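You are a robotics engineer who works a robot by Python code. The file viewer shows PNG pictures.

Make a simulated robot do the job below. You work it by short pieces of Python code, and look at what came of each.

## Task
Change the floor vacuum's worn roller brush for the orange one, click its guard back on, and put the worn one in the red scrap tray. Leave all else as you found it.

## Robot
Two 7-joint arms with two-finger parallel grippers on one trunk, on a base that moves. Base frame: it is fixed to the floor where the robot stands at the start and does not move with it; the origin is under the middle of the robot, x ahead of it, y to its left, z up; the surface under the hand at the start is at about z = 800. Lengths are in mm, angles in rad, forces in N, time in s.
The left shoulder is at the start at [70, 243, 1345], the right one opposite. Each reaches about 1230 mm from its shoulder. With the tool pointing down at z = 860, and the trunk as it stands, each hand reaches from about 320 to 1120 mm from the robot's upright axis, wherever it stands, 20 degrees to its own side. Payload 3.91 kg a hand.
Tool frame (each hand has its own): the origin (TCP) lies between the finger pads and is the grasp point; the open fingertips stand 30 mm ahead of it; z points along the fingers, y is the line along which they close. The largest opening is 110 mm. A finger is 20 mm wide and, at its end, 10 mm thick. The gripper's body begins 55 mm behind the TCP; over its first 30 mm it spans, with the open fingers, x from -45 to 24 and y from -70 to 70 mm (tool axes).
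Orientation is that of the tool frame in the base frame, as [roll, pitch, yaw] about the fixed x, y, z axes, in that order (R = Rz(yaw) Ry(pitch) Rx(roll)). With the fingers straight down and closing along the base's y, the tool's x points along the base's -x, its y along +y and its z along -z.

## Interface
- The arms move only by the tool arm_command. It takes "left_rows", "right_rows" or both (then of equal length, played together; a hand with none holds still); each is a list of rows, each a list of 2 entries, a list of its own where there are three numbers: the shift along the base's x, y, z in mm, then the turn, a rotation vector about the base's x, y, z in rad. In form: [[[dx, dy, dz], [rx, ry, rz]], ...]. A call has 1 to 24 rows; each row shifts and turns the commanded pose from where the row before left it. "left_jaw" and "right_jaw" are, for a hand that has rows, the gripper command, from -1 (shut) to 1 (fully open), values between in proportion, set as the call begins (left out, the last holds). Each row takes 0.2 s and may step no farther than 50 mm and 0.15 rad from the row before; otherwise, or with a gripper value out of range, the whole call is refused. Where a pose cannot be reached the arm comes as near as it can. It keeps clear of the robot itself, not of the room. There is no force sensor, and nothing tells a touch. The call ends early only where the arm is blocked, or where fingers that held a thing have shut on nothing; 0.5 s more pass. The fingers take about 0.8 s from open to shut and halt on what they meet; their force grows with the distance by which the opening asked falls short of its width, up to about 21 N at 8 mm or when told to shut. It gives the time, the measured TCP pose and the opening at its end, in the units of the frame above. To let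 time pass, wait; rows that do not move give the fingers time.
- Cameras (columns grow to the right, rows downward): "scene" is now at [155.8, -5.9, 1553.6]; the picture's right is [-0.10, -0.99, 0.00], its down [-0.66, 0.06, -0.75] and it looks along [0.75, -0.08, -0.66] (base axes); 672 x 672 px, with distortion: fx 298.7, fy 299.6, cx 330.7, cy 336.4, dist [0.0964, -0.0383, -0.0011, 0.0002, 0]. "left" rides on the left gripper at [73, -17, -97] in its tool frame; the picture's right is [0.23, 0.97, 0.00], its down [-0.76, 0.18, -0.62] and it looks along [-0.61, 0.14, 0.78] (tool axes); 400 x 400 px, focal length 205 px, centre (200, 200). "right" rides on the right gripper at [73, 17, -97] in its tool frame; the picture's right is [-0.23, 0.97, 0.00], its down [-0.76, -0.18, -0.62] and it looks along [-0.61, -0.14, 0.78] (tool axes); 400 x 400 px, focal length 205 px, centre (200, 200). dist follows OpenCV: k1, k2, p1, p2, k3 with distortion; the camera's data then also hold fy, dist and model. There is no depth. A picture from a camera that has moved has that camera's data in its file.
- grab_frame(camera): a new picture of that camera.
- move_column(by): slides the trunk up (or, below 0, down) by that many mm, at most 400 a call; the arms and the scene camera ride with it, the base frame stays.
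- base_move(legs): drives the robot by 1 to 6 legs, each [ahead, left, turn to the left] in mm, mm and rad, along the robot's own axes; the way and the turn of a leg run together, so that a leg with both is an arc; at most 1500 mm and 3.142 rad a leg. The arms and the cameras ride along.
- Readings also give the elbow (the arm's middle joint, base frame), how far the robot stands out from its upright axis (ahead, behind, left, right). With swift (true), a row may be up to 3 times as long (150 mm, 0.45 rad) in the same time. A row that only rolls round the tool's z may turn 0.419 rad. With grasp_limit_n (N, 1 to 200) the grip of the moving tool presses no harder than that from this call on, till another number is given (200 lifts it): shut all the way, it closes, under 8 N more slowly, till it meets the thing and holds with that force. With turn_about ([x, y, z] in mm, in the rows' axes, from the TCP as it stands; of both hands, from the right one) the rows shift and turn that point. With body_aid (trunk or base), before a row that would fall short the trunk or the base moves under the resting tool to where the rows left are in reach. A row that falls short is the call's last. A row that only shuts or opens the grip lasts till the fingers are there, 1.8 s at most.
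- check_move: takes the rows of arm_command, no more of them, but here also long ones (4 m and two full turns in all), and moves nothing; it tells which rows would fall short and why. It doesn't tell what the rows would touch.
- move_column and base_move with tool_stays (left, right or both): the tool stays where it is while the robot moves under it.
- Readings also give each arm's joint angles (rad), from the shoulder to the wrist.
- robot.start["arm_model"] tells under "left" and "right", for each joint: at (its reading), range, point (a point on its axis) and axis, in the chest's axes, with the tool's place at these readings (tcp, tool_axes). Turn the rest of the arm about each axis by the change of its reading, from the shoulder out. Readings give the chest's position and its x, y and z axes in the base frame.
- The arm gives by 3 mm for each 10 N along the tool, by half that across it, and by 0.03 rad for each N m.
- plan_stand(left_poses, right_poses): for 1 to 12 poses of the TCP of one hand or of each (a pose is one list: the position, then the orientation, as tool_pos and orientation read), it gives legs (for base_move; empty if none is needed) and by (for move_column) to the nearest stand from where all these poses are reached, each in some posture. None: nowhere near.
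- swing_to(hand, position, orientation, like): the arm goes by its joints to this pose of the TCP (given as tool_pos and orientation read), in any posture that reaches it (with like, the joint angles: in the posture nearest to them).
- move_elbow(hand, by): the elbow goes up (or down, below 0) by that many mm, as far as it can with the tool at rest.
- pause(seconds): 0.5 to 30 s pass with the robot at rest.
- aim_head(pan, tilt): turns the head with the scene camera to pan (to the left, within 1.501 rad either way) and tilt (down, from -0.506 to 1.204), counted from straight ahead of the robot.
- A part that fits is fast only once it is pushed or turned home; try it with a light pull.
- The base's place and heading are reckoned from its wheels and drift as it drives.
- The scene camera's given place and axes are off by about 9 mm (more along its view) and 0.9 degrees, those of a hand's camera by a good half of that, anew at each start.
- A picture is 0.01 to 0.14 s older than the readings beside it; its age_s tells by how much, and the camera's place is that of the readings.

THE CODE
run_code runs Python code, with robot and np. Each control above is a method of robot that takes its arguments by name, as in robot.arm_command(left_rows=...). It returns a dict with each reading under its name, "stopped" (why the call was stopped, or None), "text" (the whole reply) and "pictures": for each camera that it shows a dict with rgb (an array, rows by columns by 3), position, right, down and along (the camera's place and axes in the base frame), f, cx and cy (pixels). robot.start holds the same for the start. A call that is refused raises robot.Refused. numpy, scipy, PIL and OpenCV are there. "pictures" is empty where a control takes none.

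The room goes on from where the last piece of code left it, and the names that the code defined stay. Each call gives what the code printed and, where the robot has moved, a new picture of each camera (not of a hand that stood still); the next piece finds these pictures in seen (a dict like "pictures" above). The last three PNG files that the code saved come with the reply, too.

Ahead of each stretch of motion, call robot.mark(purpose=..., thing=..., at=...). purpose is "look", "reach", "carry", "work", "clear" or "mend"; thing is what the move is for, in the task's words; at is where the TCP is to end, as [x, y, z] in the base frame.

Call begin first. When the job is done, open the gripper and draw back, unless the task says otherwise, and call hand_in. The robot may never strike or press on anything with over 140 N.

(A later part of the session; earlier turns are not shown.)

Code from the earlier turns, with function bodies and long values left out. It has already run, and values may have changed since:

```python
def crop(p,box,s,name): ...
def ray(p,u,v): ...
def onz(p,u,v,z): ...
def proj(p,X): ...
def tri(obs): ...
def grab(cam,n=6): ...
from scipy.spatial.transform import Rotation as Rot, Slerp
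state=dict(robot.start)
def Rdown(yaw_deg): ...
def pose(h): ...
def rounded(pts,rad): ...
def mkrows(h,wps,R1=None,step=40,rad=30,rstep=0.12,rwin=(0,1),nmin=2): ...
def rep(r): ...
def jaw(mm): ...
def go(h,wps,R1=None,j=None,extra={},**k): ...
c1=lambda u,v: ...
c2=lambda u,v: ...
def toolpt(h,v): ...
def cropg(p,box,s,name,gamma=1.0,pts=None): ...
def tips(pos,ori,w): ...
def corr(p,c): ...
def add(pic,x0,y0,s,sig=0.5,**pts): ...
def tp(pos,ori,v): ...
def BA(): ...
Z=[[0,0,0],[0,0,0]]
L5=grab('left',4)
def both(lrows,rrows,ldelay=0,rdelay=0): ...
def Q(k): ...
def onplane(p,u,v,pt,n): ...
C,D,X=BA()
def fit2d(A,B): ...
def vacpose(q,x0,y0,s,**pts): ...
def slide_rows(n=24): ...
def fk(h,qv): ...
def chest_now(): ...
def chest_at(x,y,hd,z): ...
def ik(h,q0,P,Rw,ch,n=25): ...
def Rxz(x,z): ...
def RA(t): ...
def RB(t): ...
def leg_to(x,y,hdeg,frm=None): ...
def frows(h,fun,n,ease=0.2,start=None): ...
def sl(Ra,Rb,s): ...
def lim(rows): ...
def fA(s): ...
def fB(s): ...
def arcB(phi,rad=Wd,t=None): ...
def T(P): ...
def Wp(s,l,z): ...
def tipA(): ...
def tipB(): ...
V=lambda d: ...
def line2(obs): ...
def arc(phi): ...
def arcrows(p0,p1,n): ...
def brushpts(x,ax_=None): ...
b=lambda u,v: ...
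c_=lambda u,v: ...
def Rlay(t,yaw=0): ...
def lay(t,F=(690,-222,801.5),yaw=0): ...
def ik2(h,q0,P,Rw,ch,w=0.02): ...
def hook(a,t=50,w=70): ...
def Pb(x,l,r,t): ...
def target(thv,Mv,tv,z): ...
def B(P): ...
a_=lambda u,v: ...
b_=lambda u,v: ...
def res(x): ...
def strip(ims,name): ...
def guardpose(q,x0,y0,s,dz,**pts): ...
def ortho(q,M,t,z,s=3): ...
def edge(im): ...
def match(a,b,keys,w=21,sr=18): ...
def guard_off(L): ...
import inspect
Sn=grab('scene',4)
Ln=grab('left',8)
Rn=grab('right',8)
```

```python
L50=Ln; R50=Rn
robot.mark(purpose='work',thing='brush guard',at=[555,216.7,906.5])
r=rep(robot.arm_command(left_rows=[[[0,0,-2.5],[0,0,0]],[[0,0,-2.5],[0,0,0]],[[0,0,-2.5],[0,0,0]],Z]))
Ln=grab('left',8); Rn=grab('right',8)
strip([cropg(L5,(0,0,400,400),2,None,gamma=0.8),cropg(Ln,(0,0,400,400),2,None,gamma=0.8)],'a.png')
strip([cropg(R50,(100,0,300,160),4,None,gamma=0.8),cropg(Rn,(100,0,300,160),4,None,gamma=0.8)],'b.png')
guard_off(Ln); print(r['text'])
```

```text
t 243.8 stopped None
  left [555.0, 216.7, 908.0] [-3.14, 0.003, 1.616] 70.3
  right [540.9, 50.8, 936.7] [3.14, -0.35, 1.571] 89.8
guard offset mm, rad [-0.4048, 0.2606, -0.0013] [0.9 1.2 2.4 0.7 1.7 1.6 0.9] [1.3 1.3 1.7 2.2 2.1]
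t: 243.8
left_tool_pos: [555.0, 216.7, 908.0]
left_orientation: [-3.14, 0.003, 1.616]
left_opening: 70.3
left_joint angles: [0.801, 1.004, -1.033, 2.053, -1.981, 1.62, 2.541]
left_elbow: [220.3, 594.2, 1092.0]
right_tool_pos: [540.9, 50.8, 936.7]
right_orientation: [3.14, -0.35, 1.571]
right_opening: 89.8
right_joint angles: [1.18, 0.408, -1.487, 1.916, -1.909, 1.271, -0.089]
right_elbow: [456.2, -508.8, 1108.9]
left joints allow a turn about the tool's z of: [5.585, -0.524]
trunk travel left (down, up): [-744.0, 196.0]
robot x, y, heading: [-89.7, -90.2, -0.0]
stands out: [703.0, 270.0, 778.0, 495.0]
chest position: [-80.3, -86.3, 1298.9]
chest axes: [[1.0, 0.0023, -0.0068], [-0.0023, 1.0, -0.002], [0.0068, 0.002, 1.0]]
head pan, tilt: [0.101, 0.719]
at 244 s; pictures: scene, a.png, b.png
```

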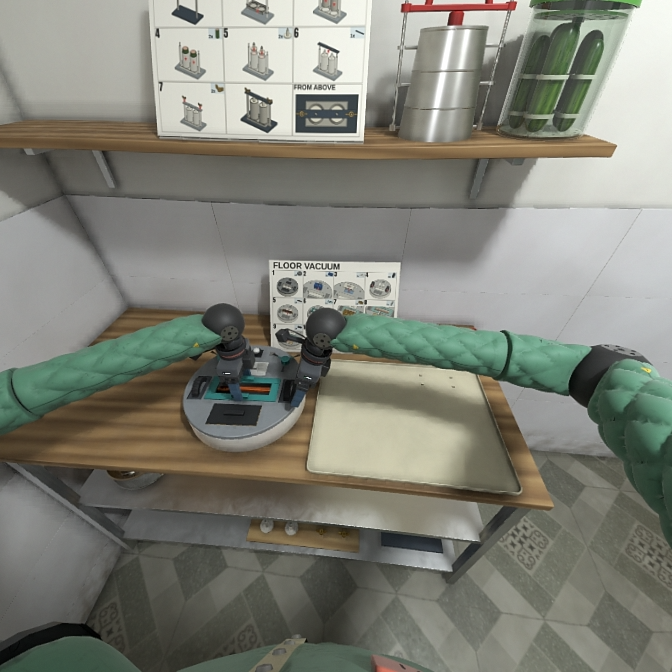

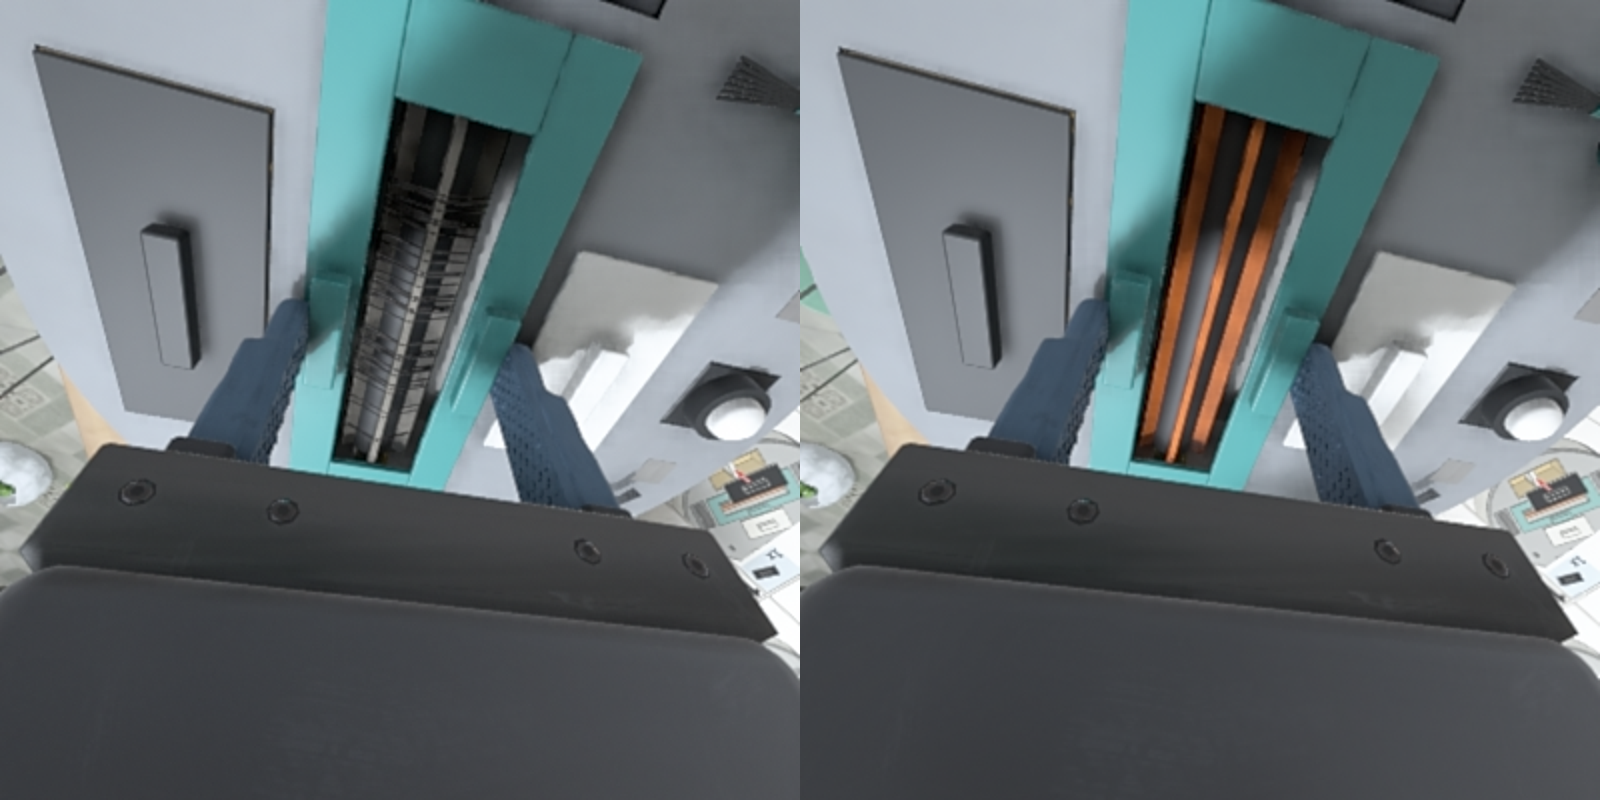

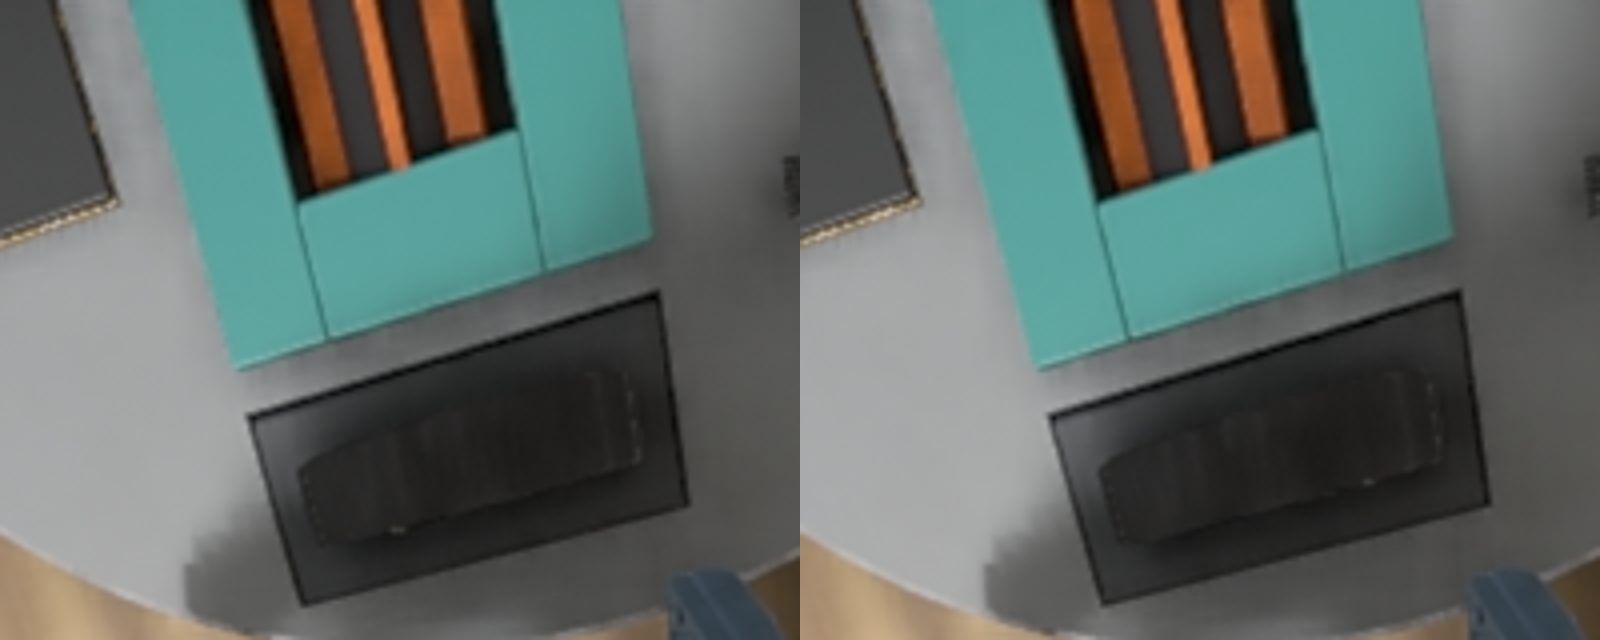

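```python
import cv2
from scipy.optimize import least_squares
from scipy.ndimage import map_coordinates, gaussian_filter
L51=Ln
def gray(p): return np.asarray(p['rgb'],float).mean(2)
def patchshift(A,B,u,v,r=9):
    A=gaussian_filter(A,0.7); B=gaussian_filter(B,0.7)
    yy,xx=np.mgrid[-r:r+1,-r:r+1]; a=map_coordinates(A,[yy+v,xx+u],order=3,mode='nearest')
    def f(x):
        b=map_coordinates(B,[yy+v+x[1],xx+u+x[0]],order=3,mode='nearest'); return (b*x[2]+x[3]-a).ravel()
    s=least_squares(f,[0,0,1,0]); return s.x[:2],np.sqrt(np.mean(s.fun**2))
pts={'dkA':(18,24,871.5),'dkB':(136,55,871.5),'dkC':(63,205,871.5),'h1':(72,116,880),'h2':(97,182,880),'whA':(290,127,871.5),'whB':(358,141,871.5),'wl':(329,8,871.5),'c1':(358,182,872),'c2':(389,187,872),'c3':(333,211,872),'sb':(362,46,875),'g1':(320,28,873),'g2':(266,67,873),'g3':(198,48,873),'g4':(206,236,873),'g5':(167,230,873)}
A,B=gray(L5),gray(L51); res={}
for k,(u,v,z) in pts.items():
    d,e=patchshift(A,B,u,v,7); res[k]=d; print(k,d.round(2),round(e,1))
# camera motion from the vacuum features
q5=corr(L5,C['left'])
P={k:onz(q5,pts[k][0],pts[k][1],pts[k][2]) if False else None for k in pts}
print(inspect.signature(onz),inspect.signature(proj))
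```

```text
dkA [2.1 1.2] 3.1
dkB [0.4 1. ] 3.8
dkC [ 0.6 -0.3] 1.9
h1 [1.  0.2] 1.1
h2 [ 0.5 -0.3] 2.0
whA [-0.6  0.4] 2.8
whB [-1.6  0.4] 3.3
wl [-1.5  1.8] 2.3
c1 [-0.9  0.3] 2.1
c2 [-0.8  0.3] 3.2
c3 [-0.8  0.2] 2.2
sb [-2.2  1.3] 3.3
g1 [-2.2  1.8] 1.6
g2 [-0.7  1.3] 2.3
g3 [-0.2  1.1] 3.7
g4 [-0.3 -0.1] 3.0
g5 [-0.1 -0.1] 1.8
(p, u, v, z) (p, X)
at 244 s; pictures: none, as the robot has not moved
```

```python
robot.mark(purpose='work',thing='brush guard',at=[555,216.7,910])
r=rep(robot.arm_command(left_rows=[[[0,0,4.5],[0,0,0]],[[0,0,4.2],[0,0,0]],[[0,0,2.0],[0,0,0]],Z]))
Ln=grab('left',8); Rn=grab('right',8)
A,B=gray(L51),gray(Ln)
for k,(u,v,z) in pts.items():
    d,e=patchshift(A,B,u,v,7); print(k,d.round(2),round(e,1))
strip([cropg(R50,(100,0,300,160),4,None,gamma=0.8),cropg(Rn,(100,0,300,160),4,None,gamma=0.8)],'b.png')
print(r['text'])
```

```text
t 244.7 stopped None
  left [555.5, 216.7, 908.0] [-3.14, 0.003, 1.618] 70.3
  right [540.5, 50.5, 935.1] [3.14, -0.35, 1.569] 89.8
dkA [0. 0.] 1.3
dkB [0.1 0. ] 1.0
dkC [-0. -0.] 0.4
h1 [ 0. -0.] 0.4
h2 [ 0. -0.] 0.6
whA [0.2 0. ] 1.0
whB [-0.1  0.1] 0.5
wl [0. 0.] 0.9
c1 [ 0. -0.] 0.4
c2 [-0. -0.] 0.4
c3 [ 0. -0.] 0.8
sb [0.2 0. ] 0.8
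g1 [ 0. -0.] 0.3
g2 [0.1 0.1] 0.7
g3 [ 0. -0.] 1.1
g4 [ 0.1 -0. ] 1.5
g5 [-0.  0.] 0.8
t: 244.7
left_tool_pos: [555.5, 216.7, 908.0]
left_orientation: [-3.14, 0.003, 1.618]
left_opening: 70.3
left_joint angles: [0.803, 1.005, -1.031, 2.059, -1.981, 1.621, 2.546]
left_elbow: [221.3, 594.1, 1093.4]
right_tool_pos: [540.5, 50.5, 935.1]
right_orientation: [3.14, -0.35, 1.569]
right_opening: 89.8
right_joint angles: [1.182, 0.408, -1.485, 1.92, -1.909, 1.272, -0.086]
right_elbow: [453.2, -511.0, 1106.4]
left joints allow a turn about the tool's z of: [5.585, -0.524]
trunk travel left (down, up): [-744.0, 196.0]
robot x, y, heading: [-89.6, -90.2, -0.0]
stands out: [703.0, 270.0, 780.0, 495.0]
chest position: [-77.6, -85.9, 1297.6]
chest axes: [[1.0, 0.0021, -0.0093], [-0.0021, 1.0, -0.0029], [0.0093, 0.0029, 1.0]]
head pan, tilt: [0.101, 0.719]
at 245 s; pictures: scene, b.png
```

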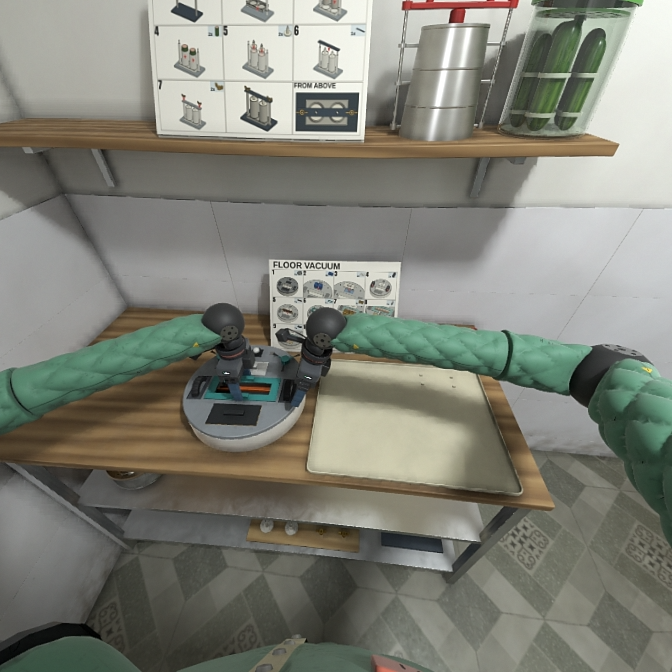

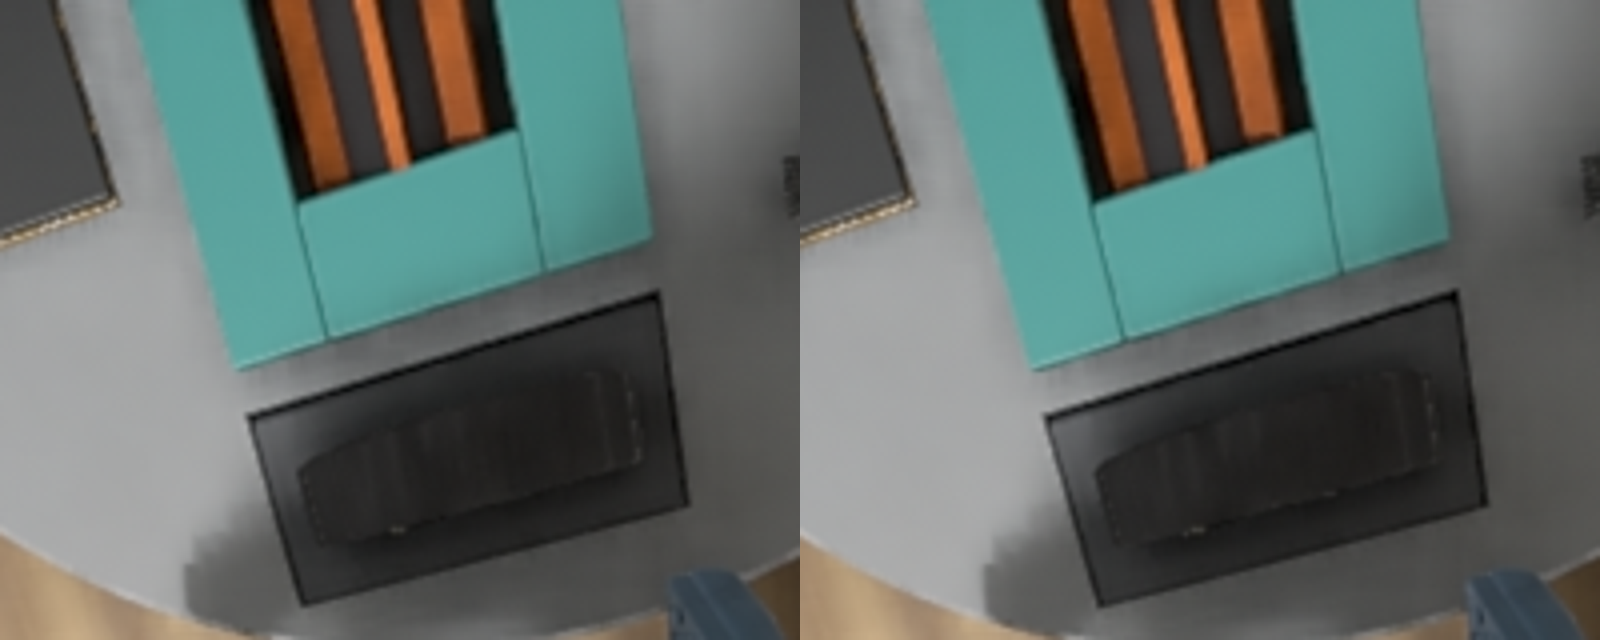

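```python
S2=grab('scene',6)
np.set_printoptions(precision=5,suppress=True)
for nm,p in (('free',Sn),('pull',S2)):
    print(nm,np.array(p['position']),np.array(p['along']),np.array(p['right']))
A,B=gray(Sn),gray(S2)
for (u,v) in [(329,112),(195,115),(300,268),(455,25),(310,470),(520,490),(550,505)]:
    print((u,v),patchshift(A,B,u,v,12)[0].round(2))
```

```text
free [  67.5  -74.8 1506.9] [ 0.7424  0.0759 -0.6657] [ 0.1033 -0.9946  0.0018]
pull [  68.   -74.6 1506.5] [ 0.7422  0.0757 -0.6659] [ 0.1031 -0.9947  0.0019]
(329, 112) [ 0.03 -0.27]
(195, 115) [ 0.   -0.24]
(300, 268) [ 0.   -0.11]
(455, 25) [ 0.09 -0.31]
(310, 470) [-0.01 -0.15]
(520, 490) [ 0.15 -0.19]
(550, 505) [ 0.02 -0.16]
at 245 s; pictures: none, as the robot has not moved
```

```python
robot.mark(purpose='clear',thing='brush guard',at=[490,290,1060])
r=rep(robot.arm_command(left_rows=[[[0,0,-2.0],[0,0,0]],Z,Z],left_jaw=jaw(88)))
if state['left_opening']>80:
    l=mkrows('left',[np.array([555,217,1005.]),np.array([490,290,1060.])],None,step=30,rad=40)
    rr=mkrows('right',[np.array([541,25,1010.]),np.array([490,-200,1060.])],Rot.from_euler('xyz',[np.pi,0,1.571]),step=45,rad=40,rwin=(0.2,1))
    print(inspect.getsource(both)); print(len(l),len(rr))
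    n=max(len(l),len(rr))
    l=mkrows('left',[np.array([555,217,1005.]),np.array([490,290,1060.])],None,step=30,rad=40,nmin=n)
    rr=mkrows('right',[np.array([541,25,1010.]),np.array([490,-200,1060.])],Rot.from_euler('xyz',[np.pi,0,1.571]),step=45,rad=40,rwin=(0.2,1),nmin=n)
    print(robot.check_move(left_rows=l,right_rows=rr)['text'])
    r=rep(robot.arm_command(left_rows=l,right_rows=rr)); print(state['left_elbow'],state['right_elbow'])
```

```text
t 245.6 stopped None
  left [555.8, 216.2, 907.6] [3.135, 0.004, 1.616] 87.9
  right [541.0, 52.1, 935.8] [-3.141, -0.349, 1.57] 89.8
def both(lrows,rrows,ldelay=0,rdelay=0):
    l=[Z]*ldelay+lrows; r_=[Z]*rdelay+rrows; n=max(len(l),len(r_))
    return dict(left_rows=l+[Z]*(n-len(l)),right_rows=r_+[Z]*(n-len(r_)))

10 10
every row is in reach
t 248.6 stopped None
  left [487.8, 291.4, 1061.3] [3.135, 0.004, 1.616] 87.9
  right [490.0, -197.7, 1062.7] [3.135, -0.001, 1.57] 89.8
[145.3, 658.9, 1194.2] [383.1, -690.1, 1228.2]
at 249 s; pictures: scene, right, left
```

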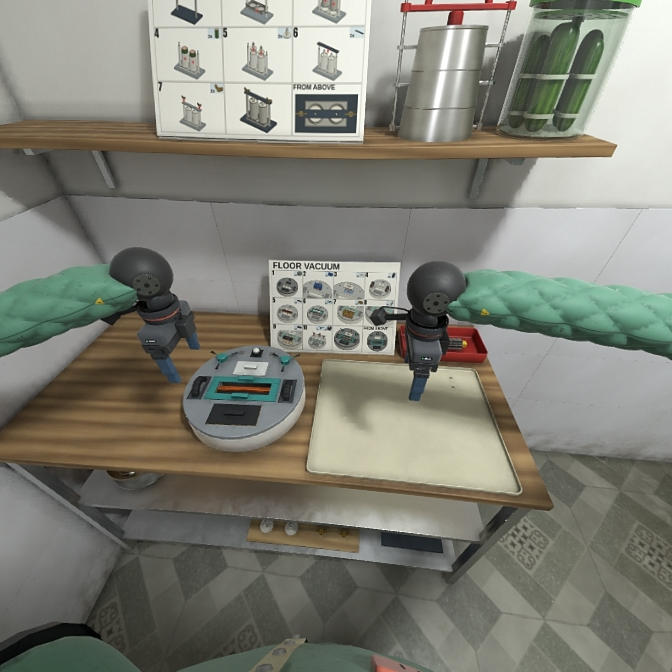

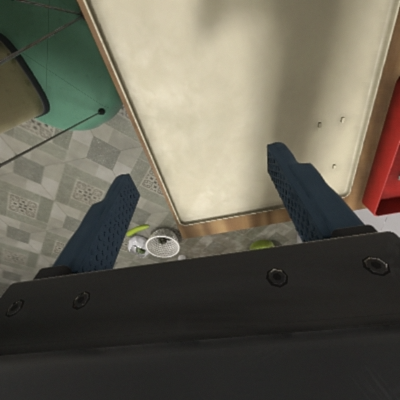

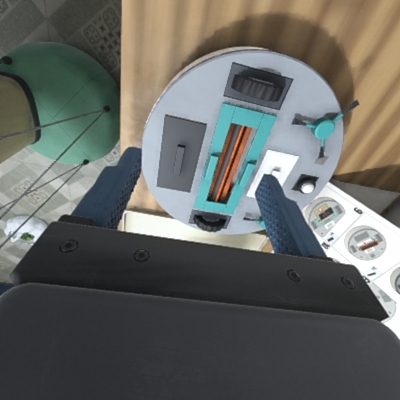

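```python
Sf=grab('scene',8); Lf=grab('left',8)
S0=robot.start['pictures']['scene']
strip([cropg(S0,(0,0,672,672),1.2,None),cropg(Sf,(0,0,672,672),1.2,None)],'a.png')
cropg(Sf,(170,250,560,510),3.5,'b.png',gamma=0.85)
cropg(Lf,(130,30,370,250),4,'c.png',gamma=0.85)
```

```text
at 249 s; pictures: a.png, b.png, c.png
```

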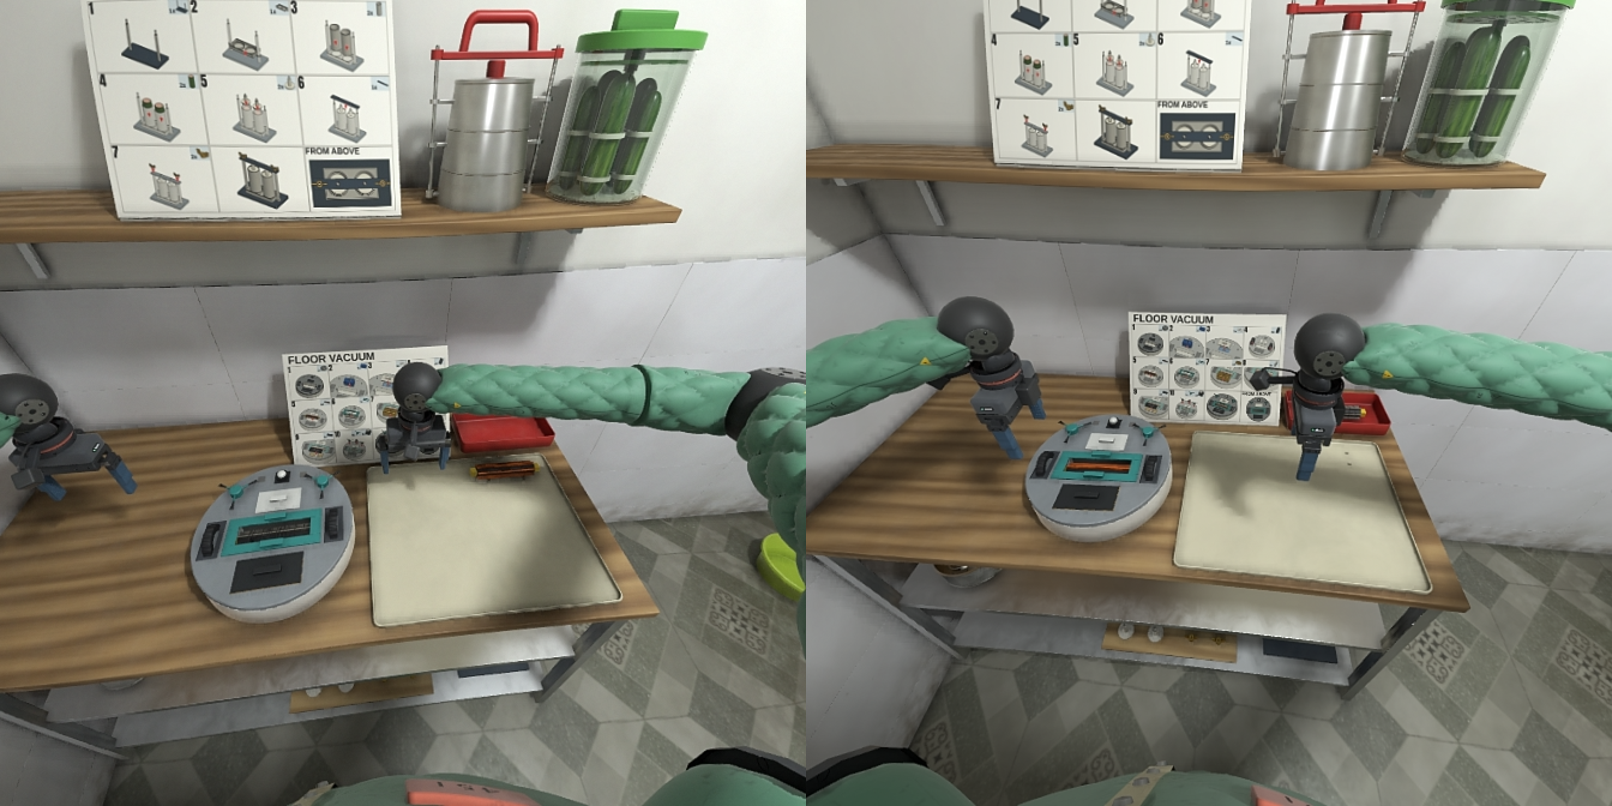

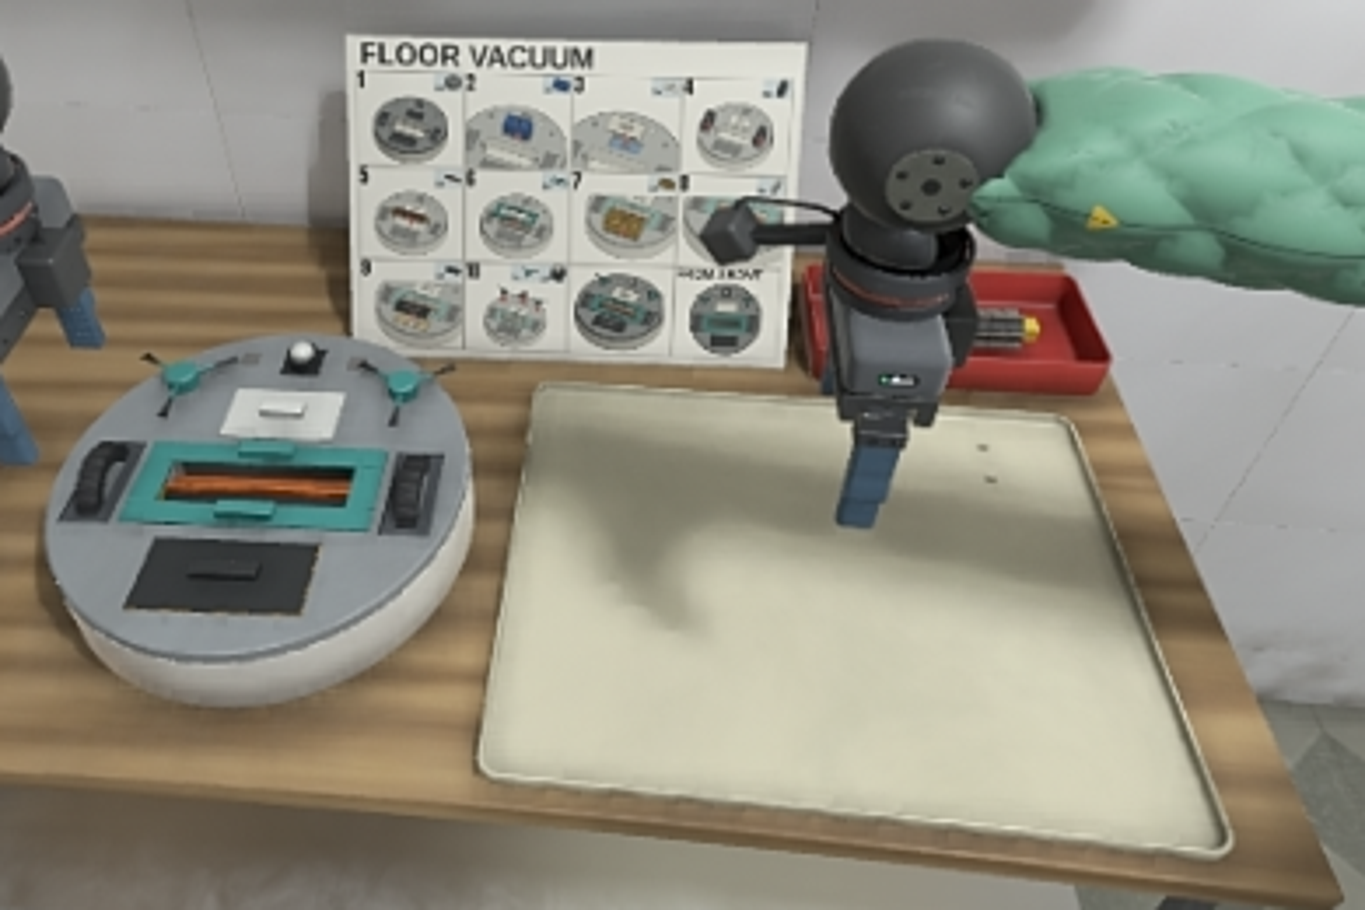

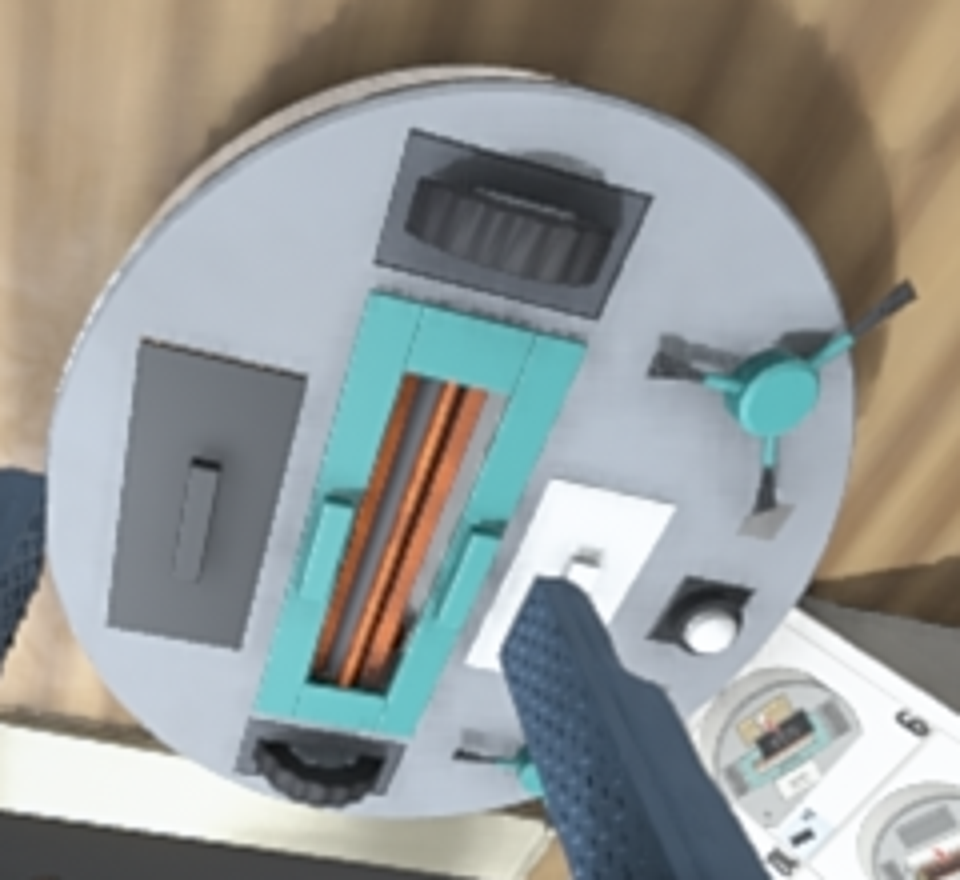

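Request:
hand_in()

```text
Handed in.
```

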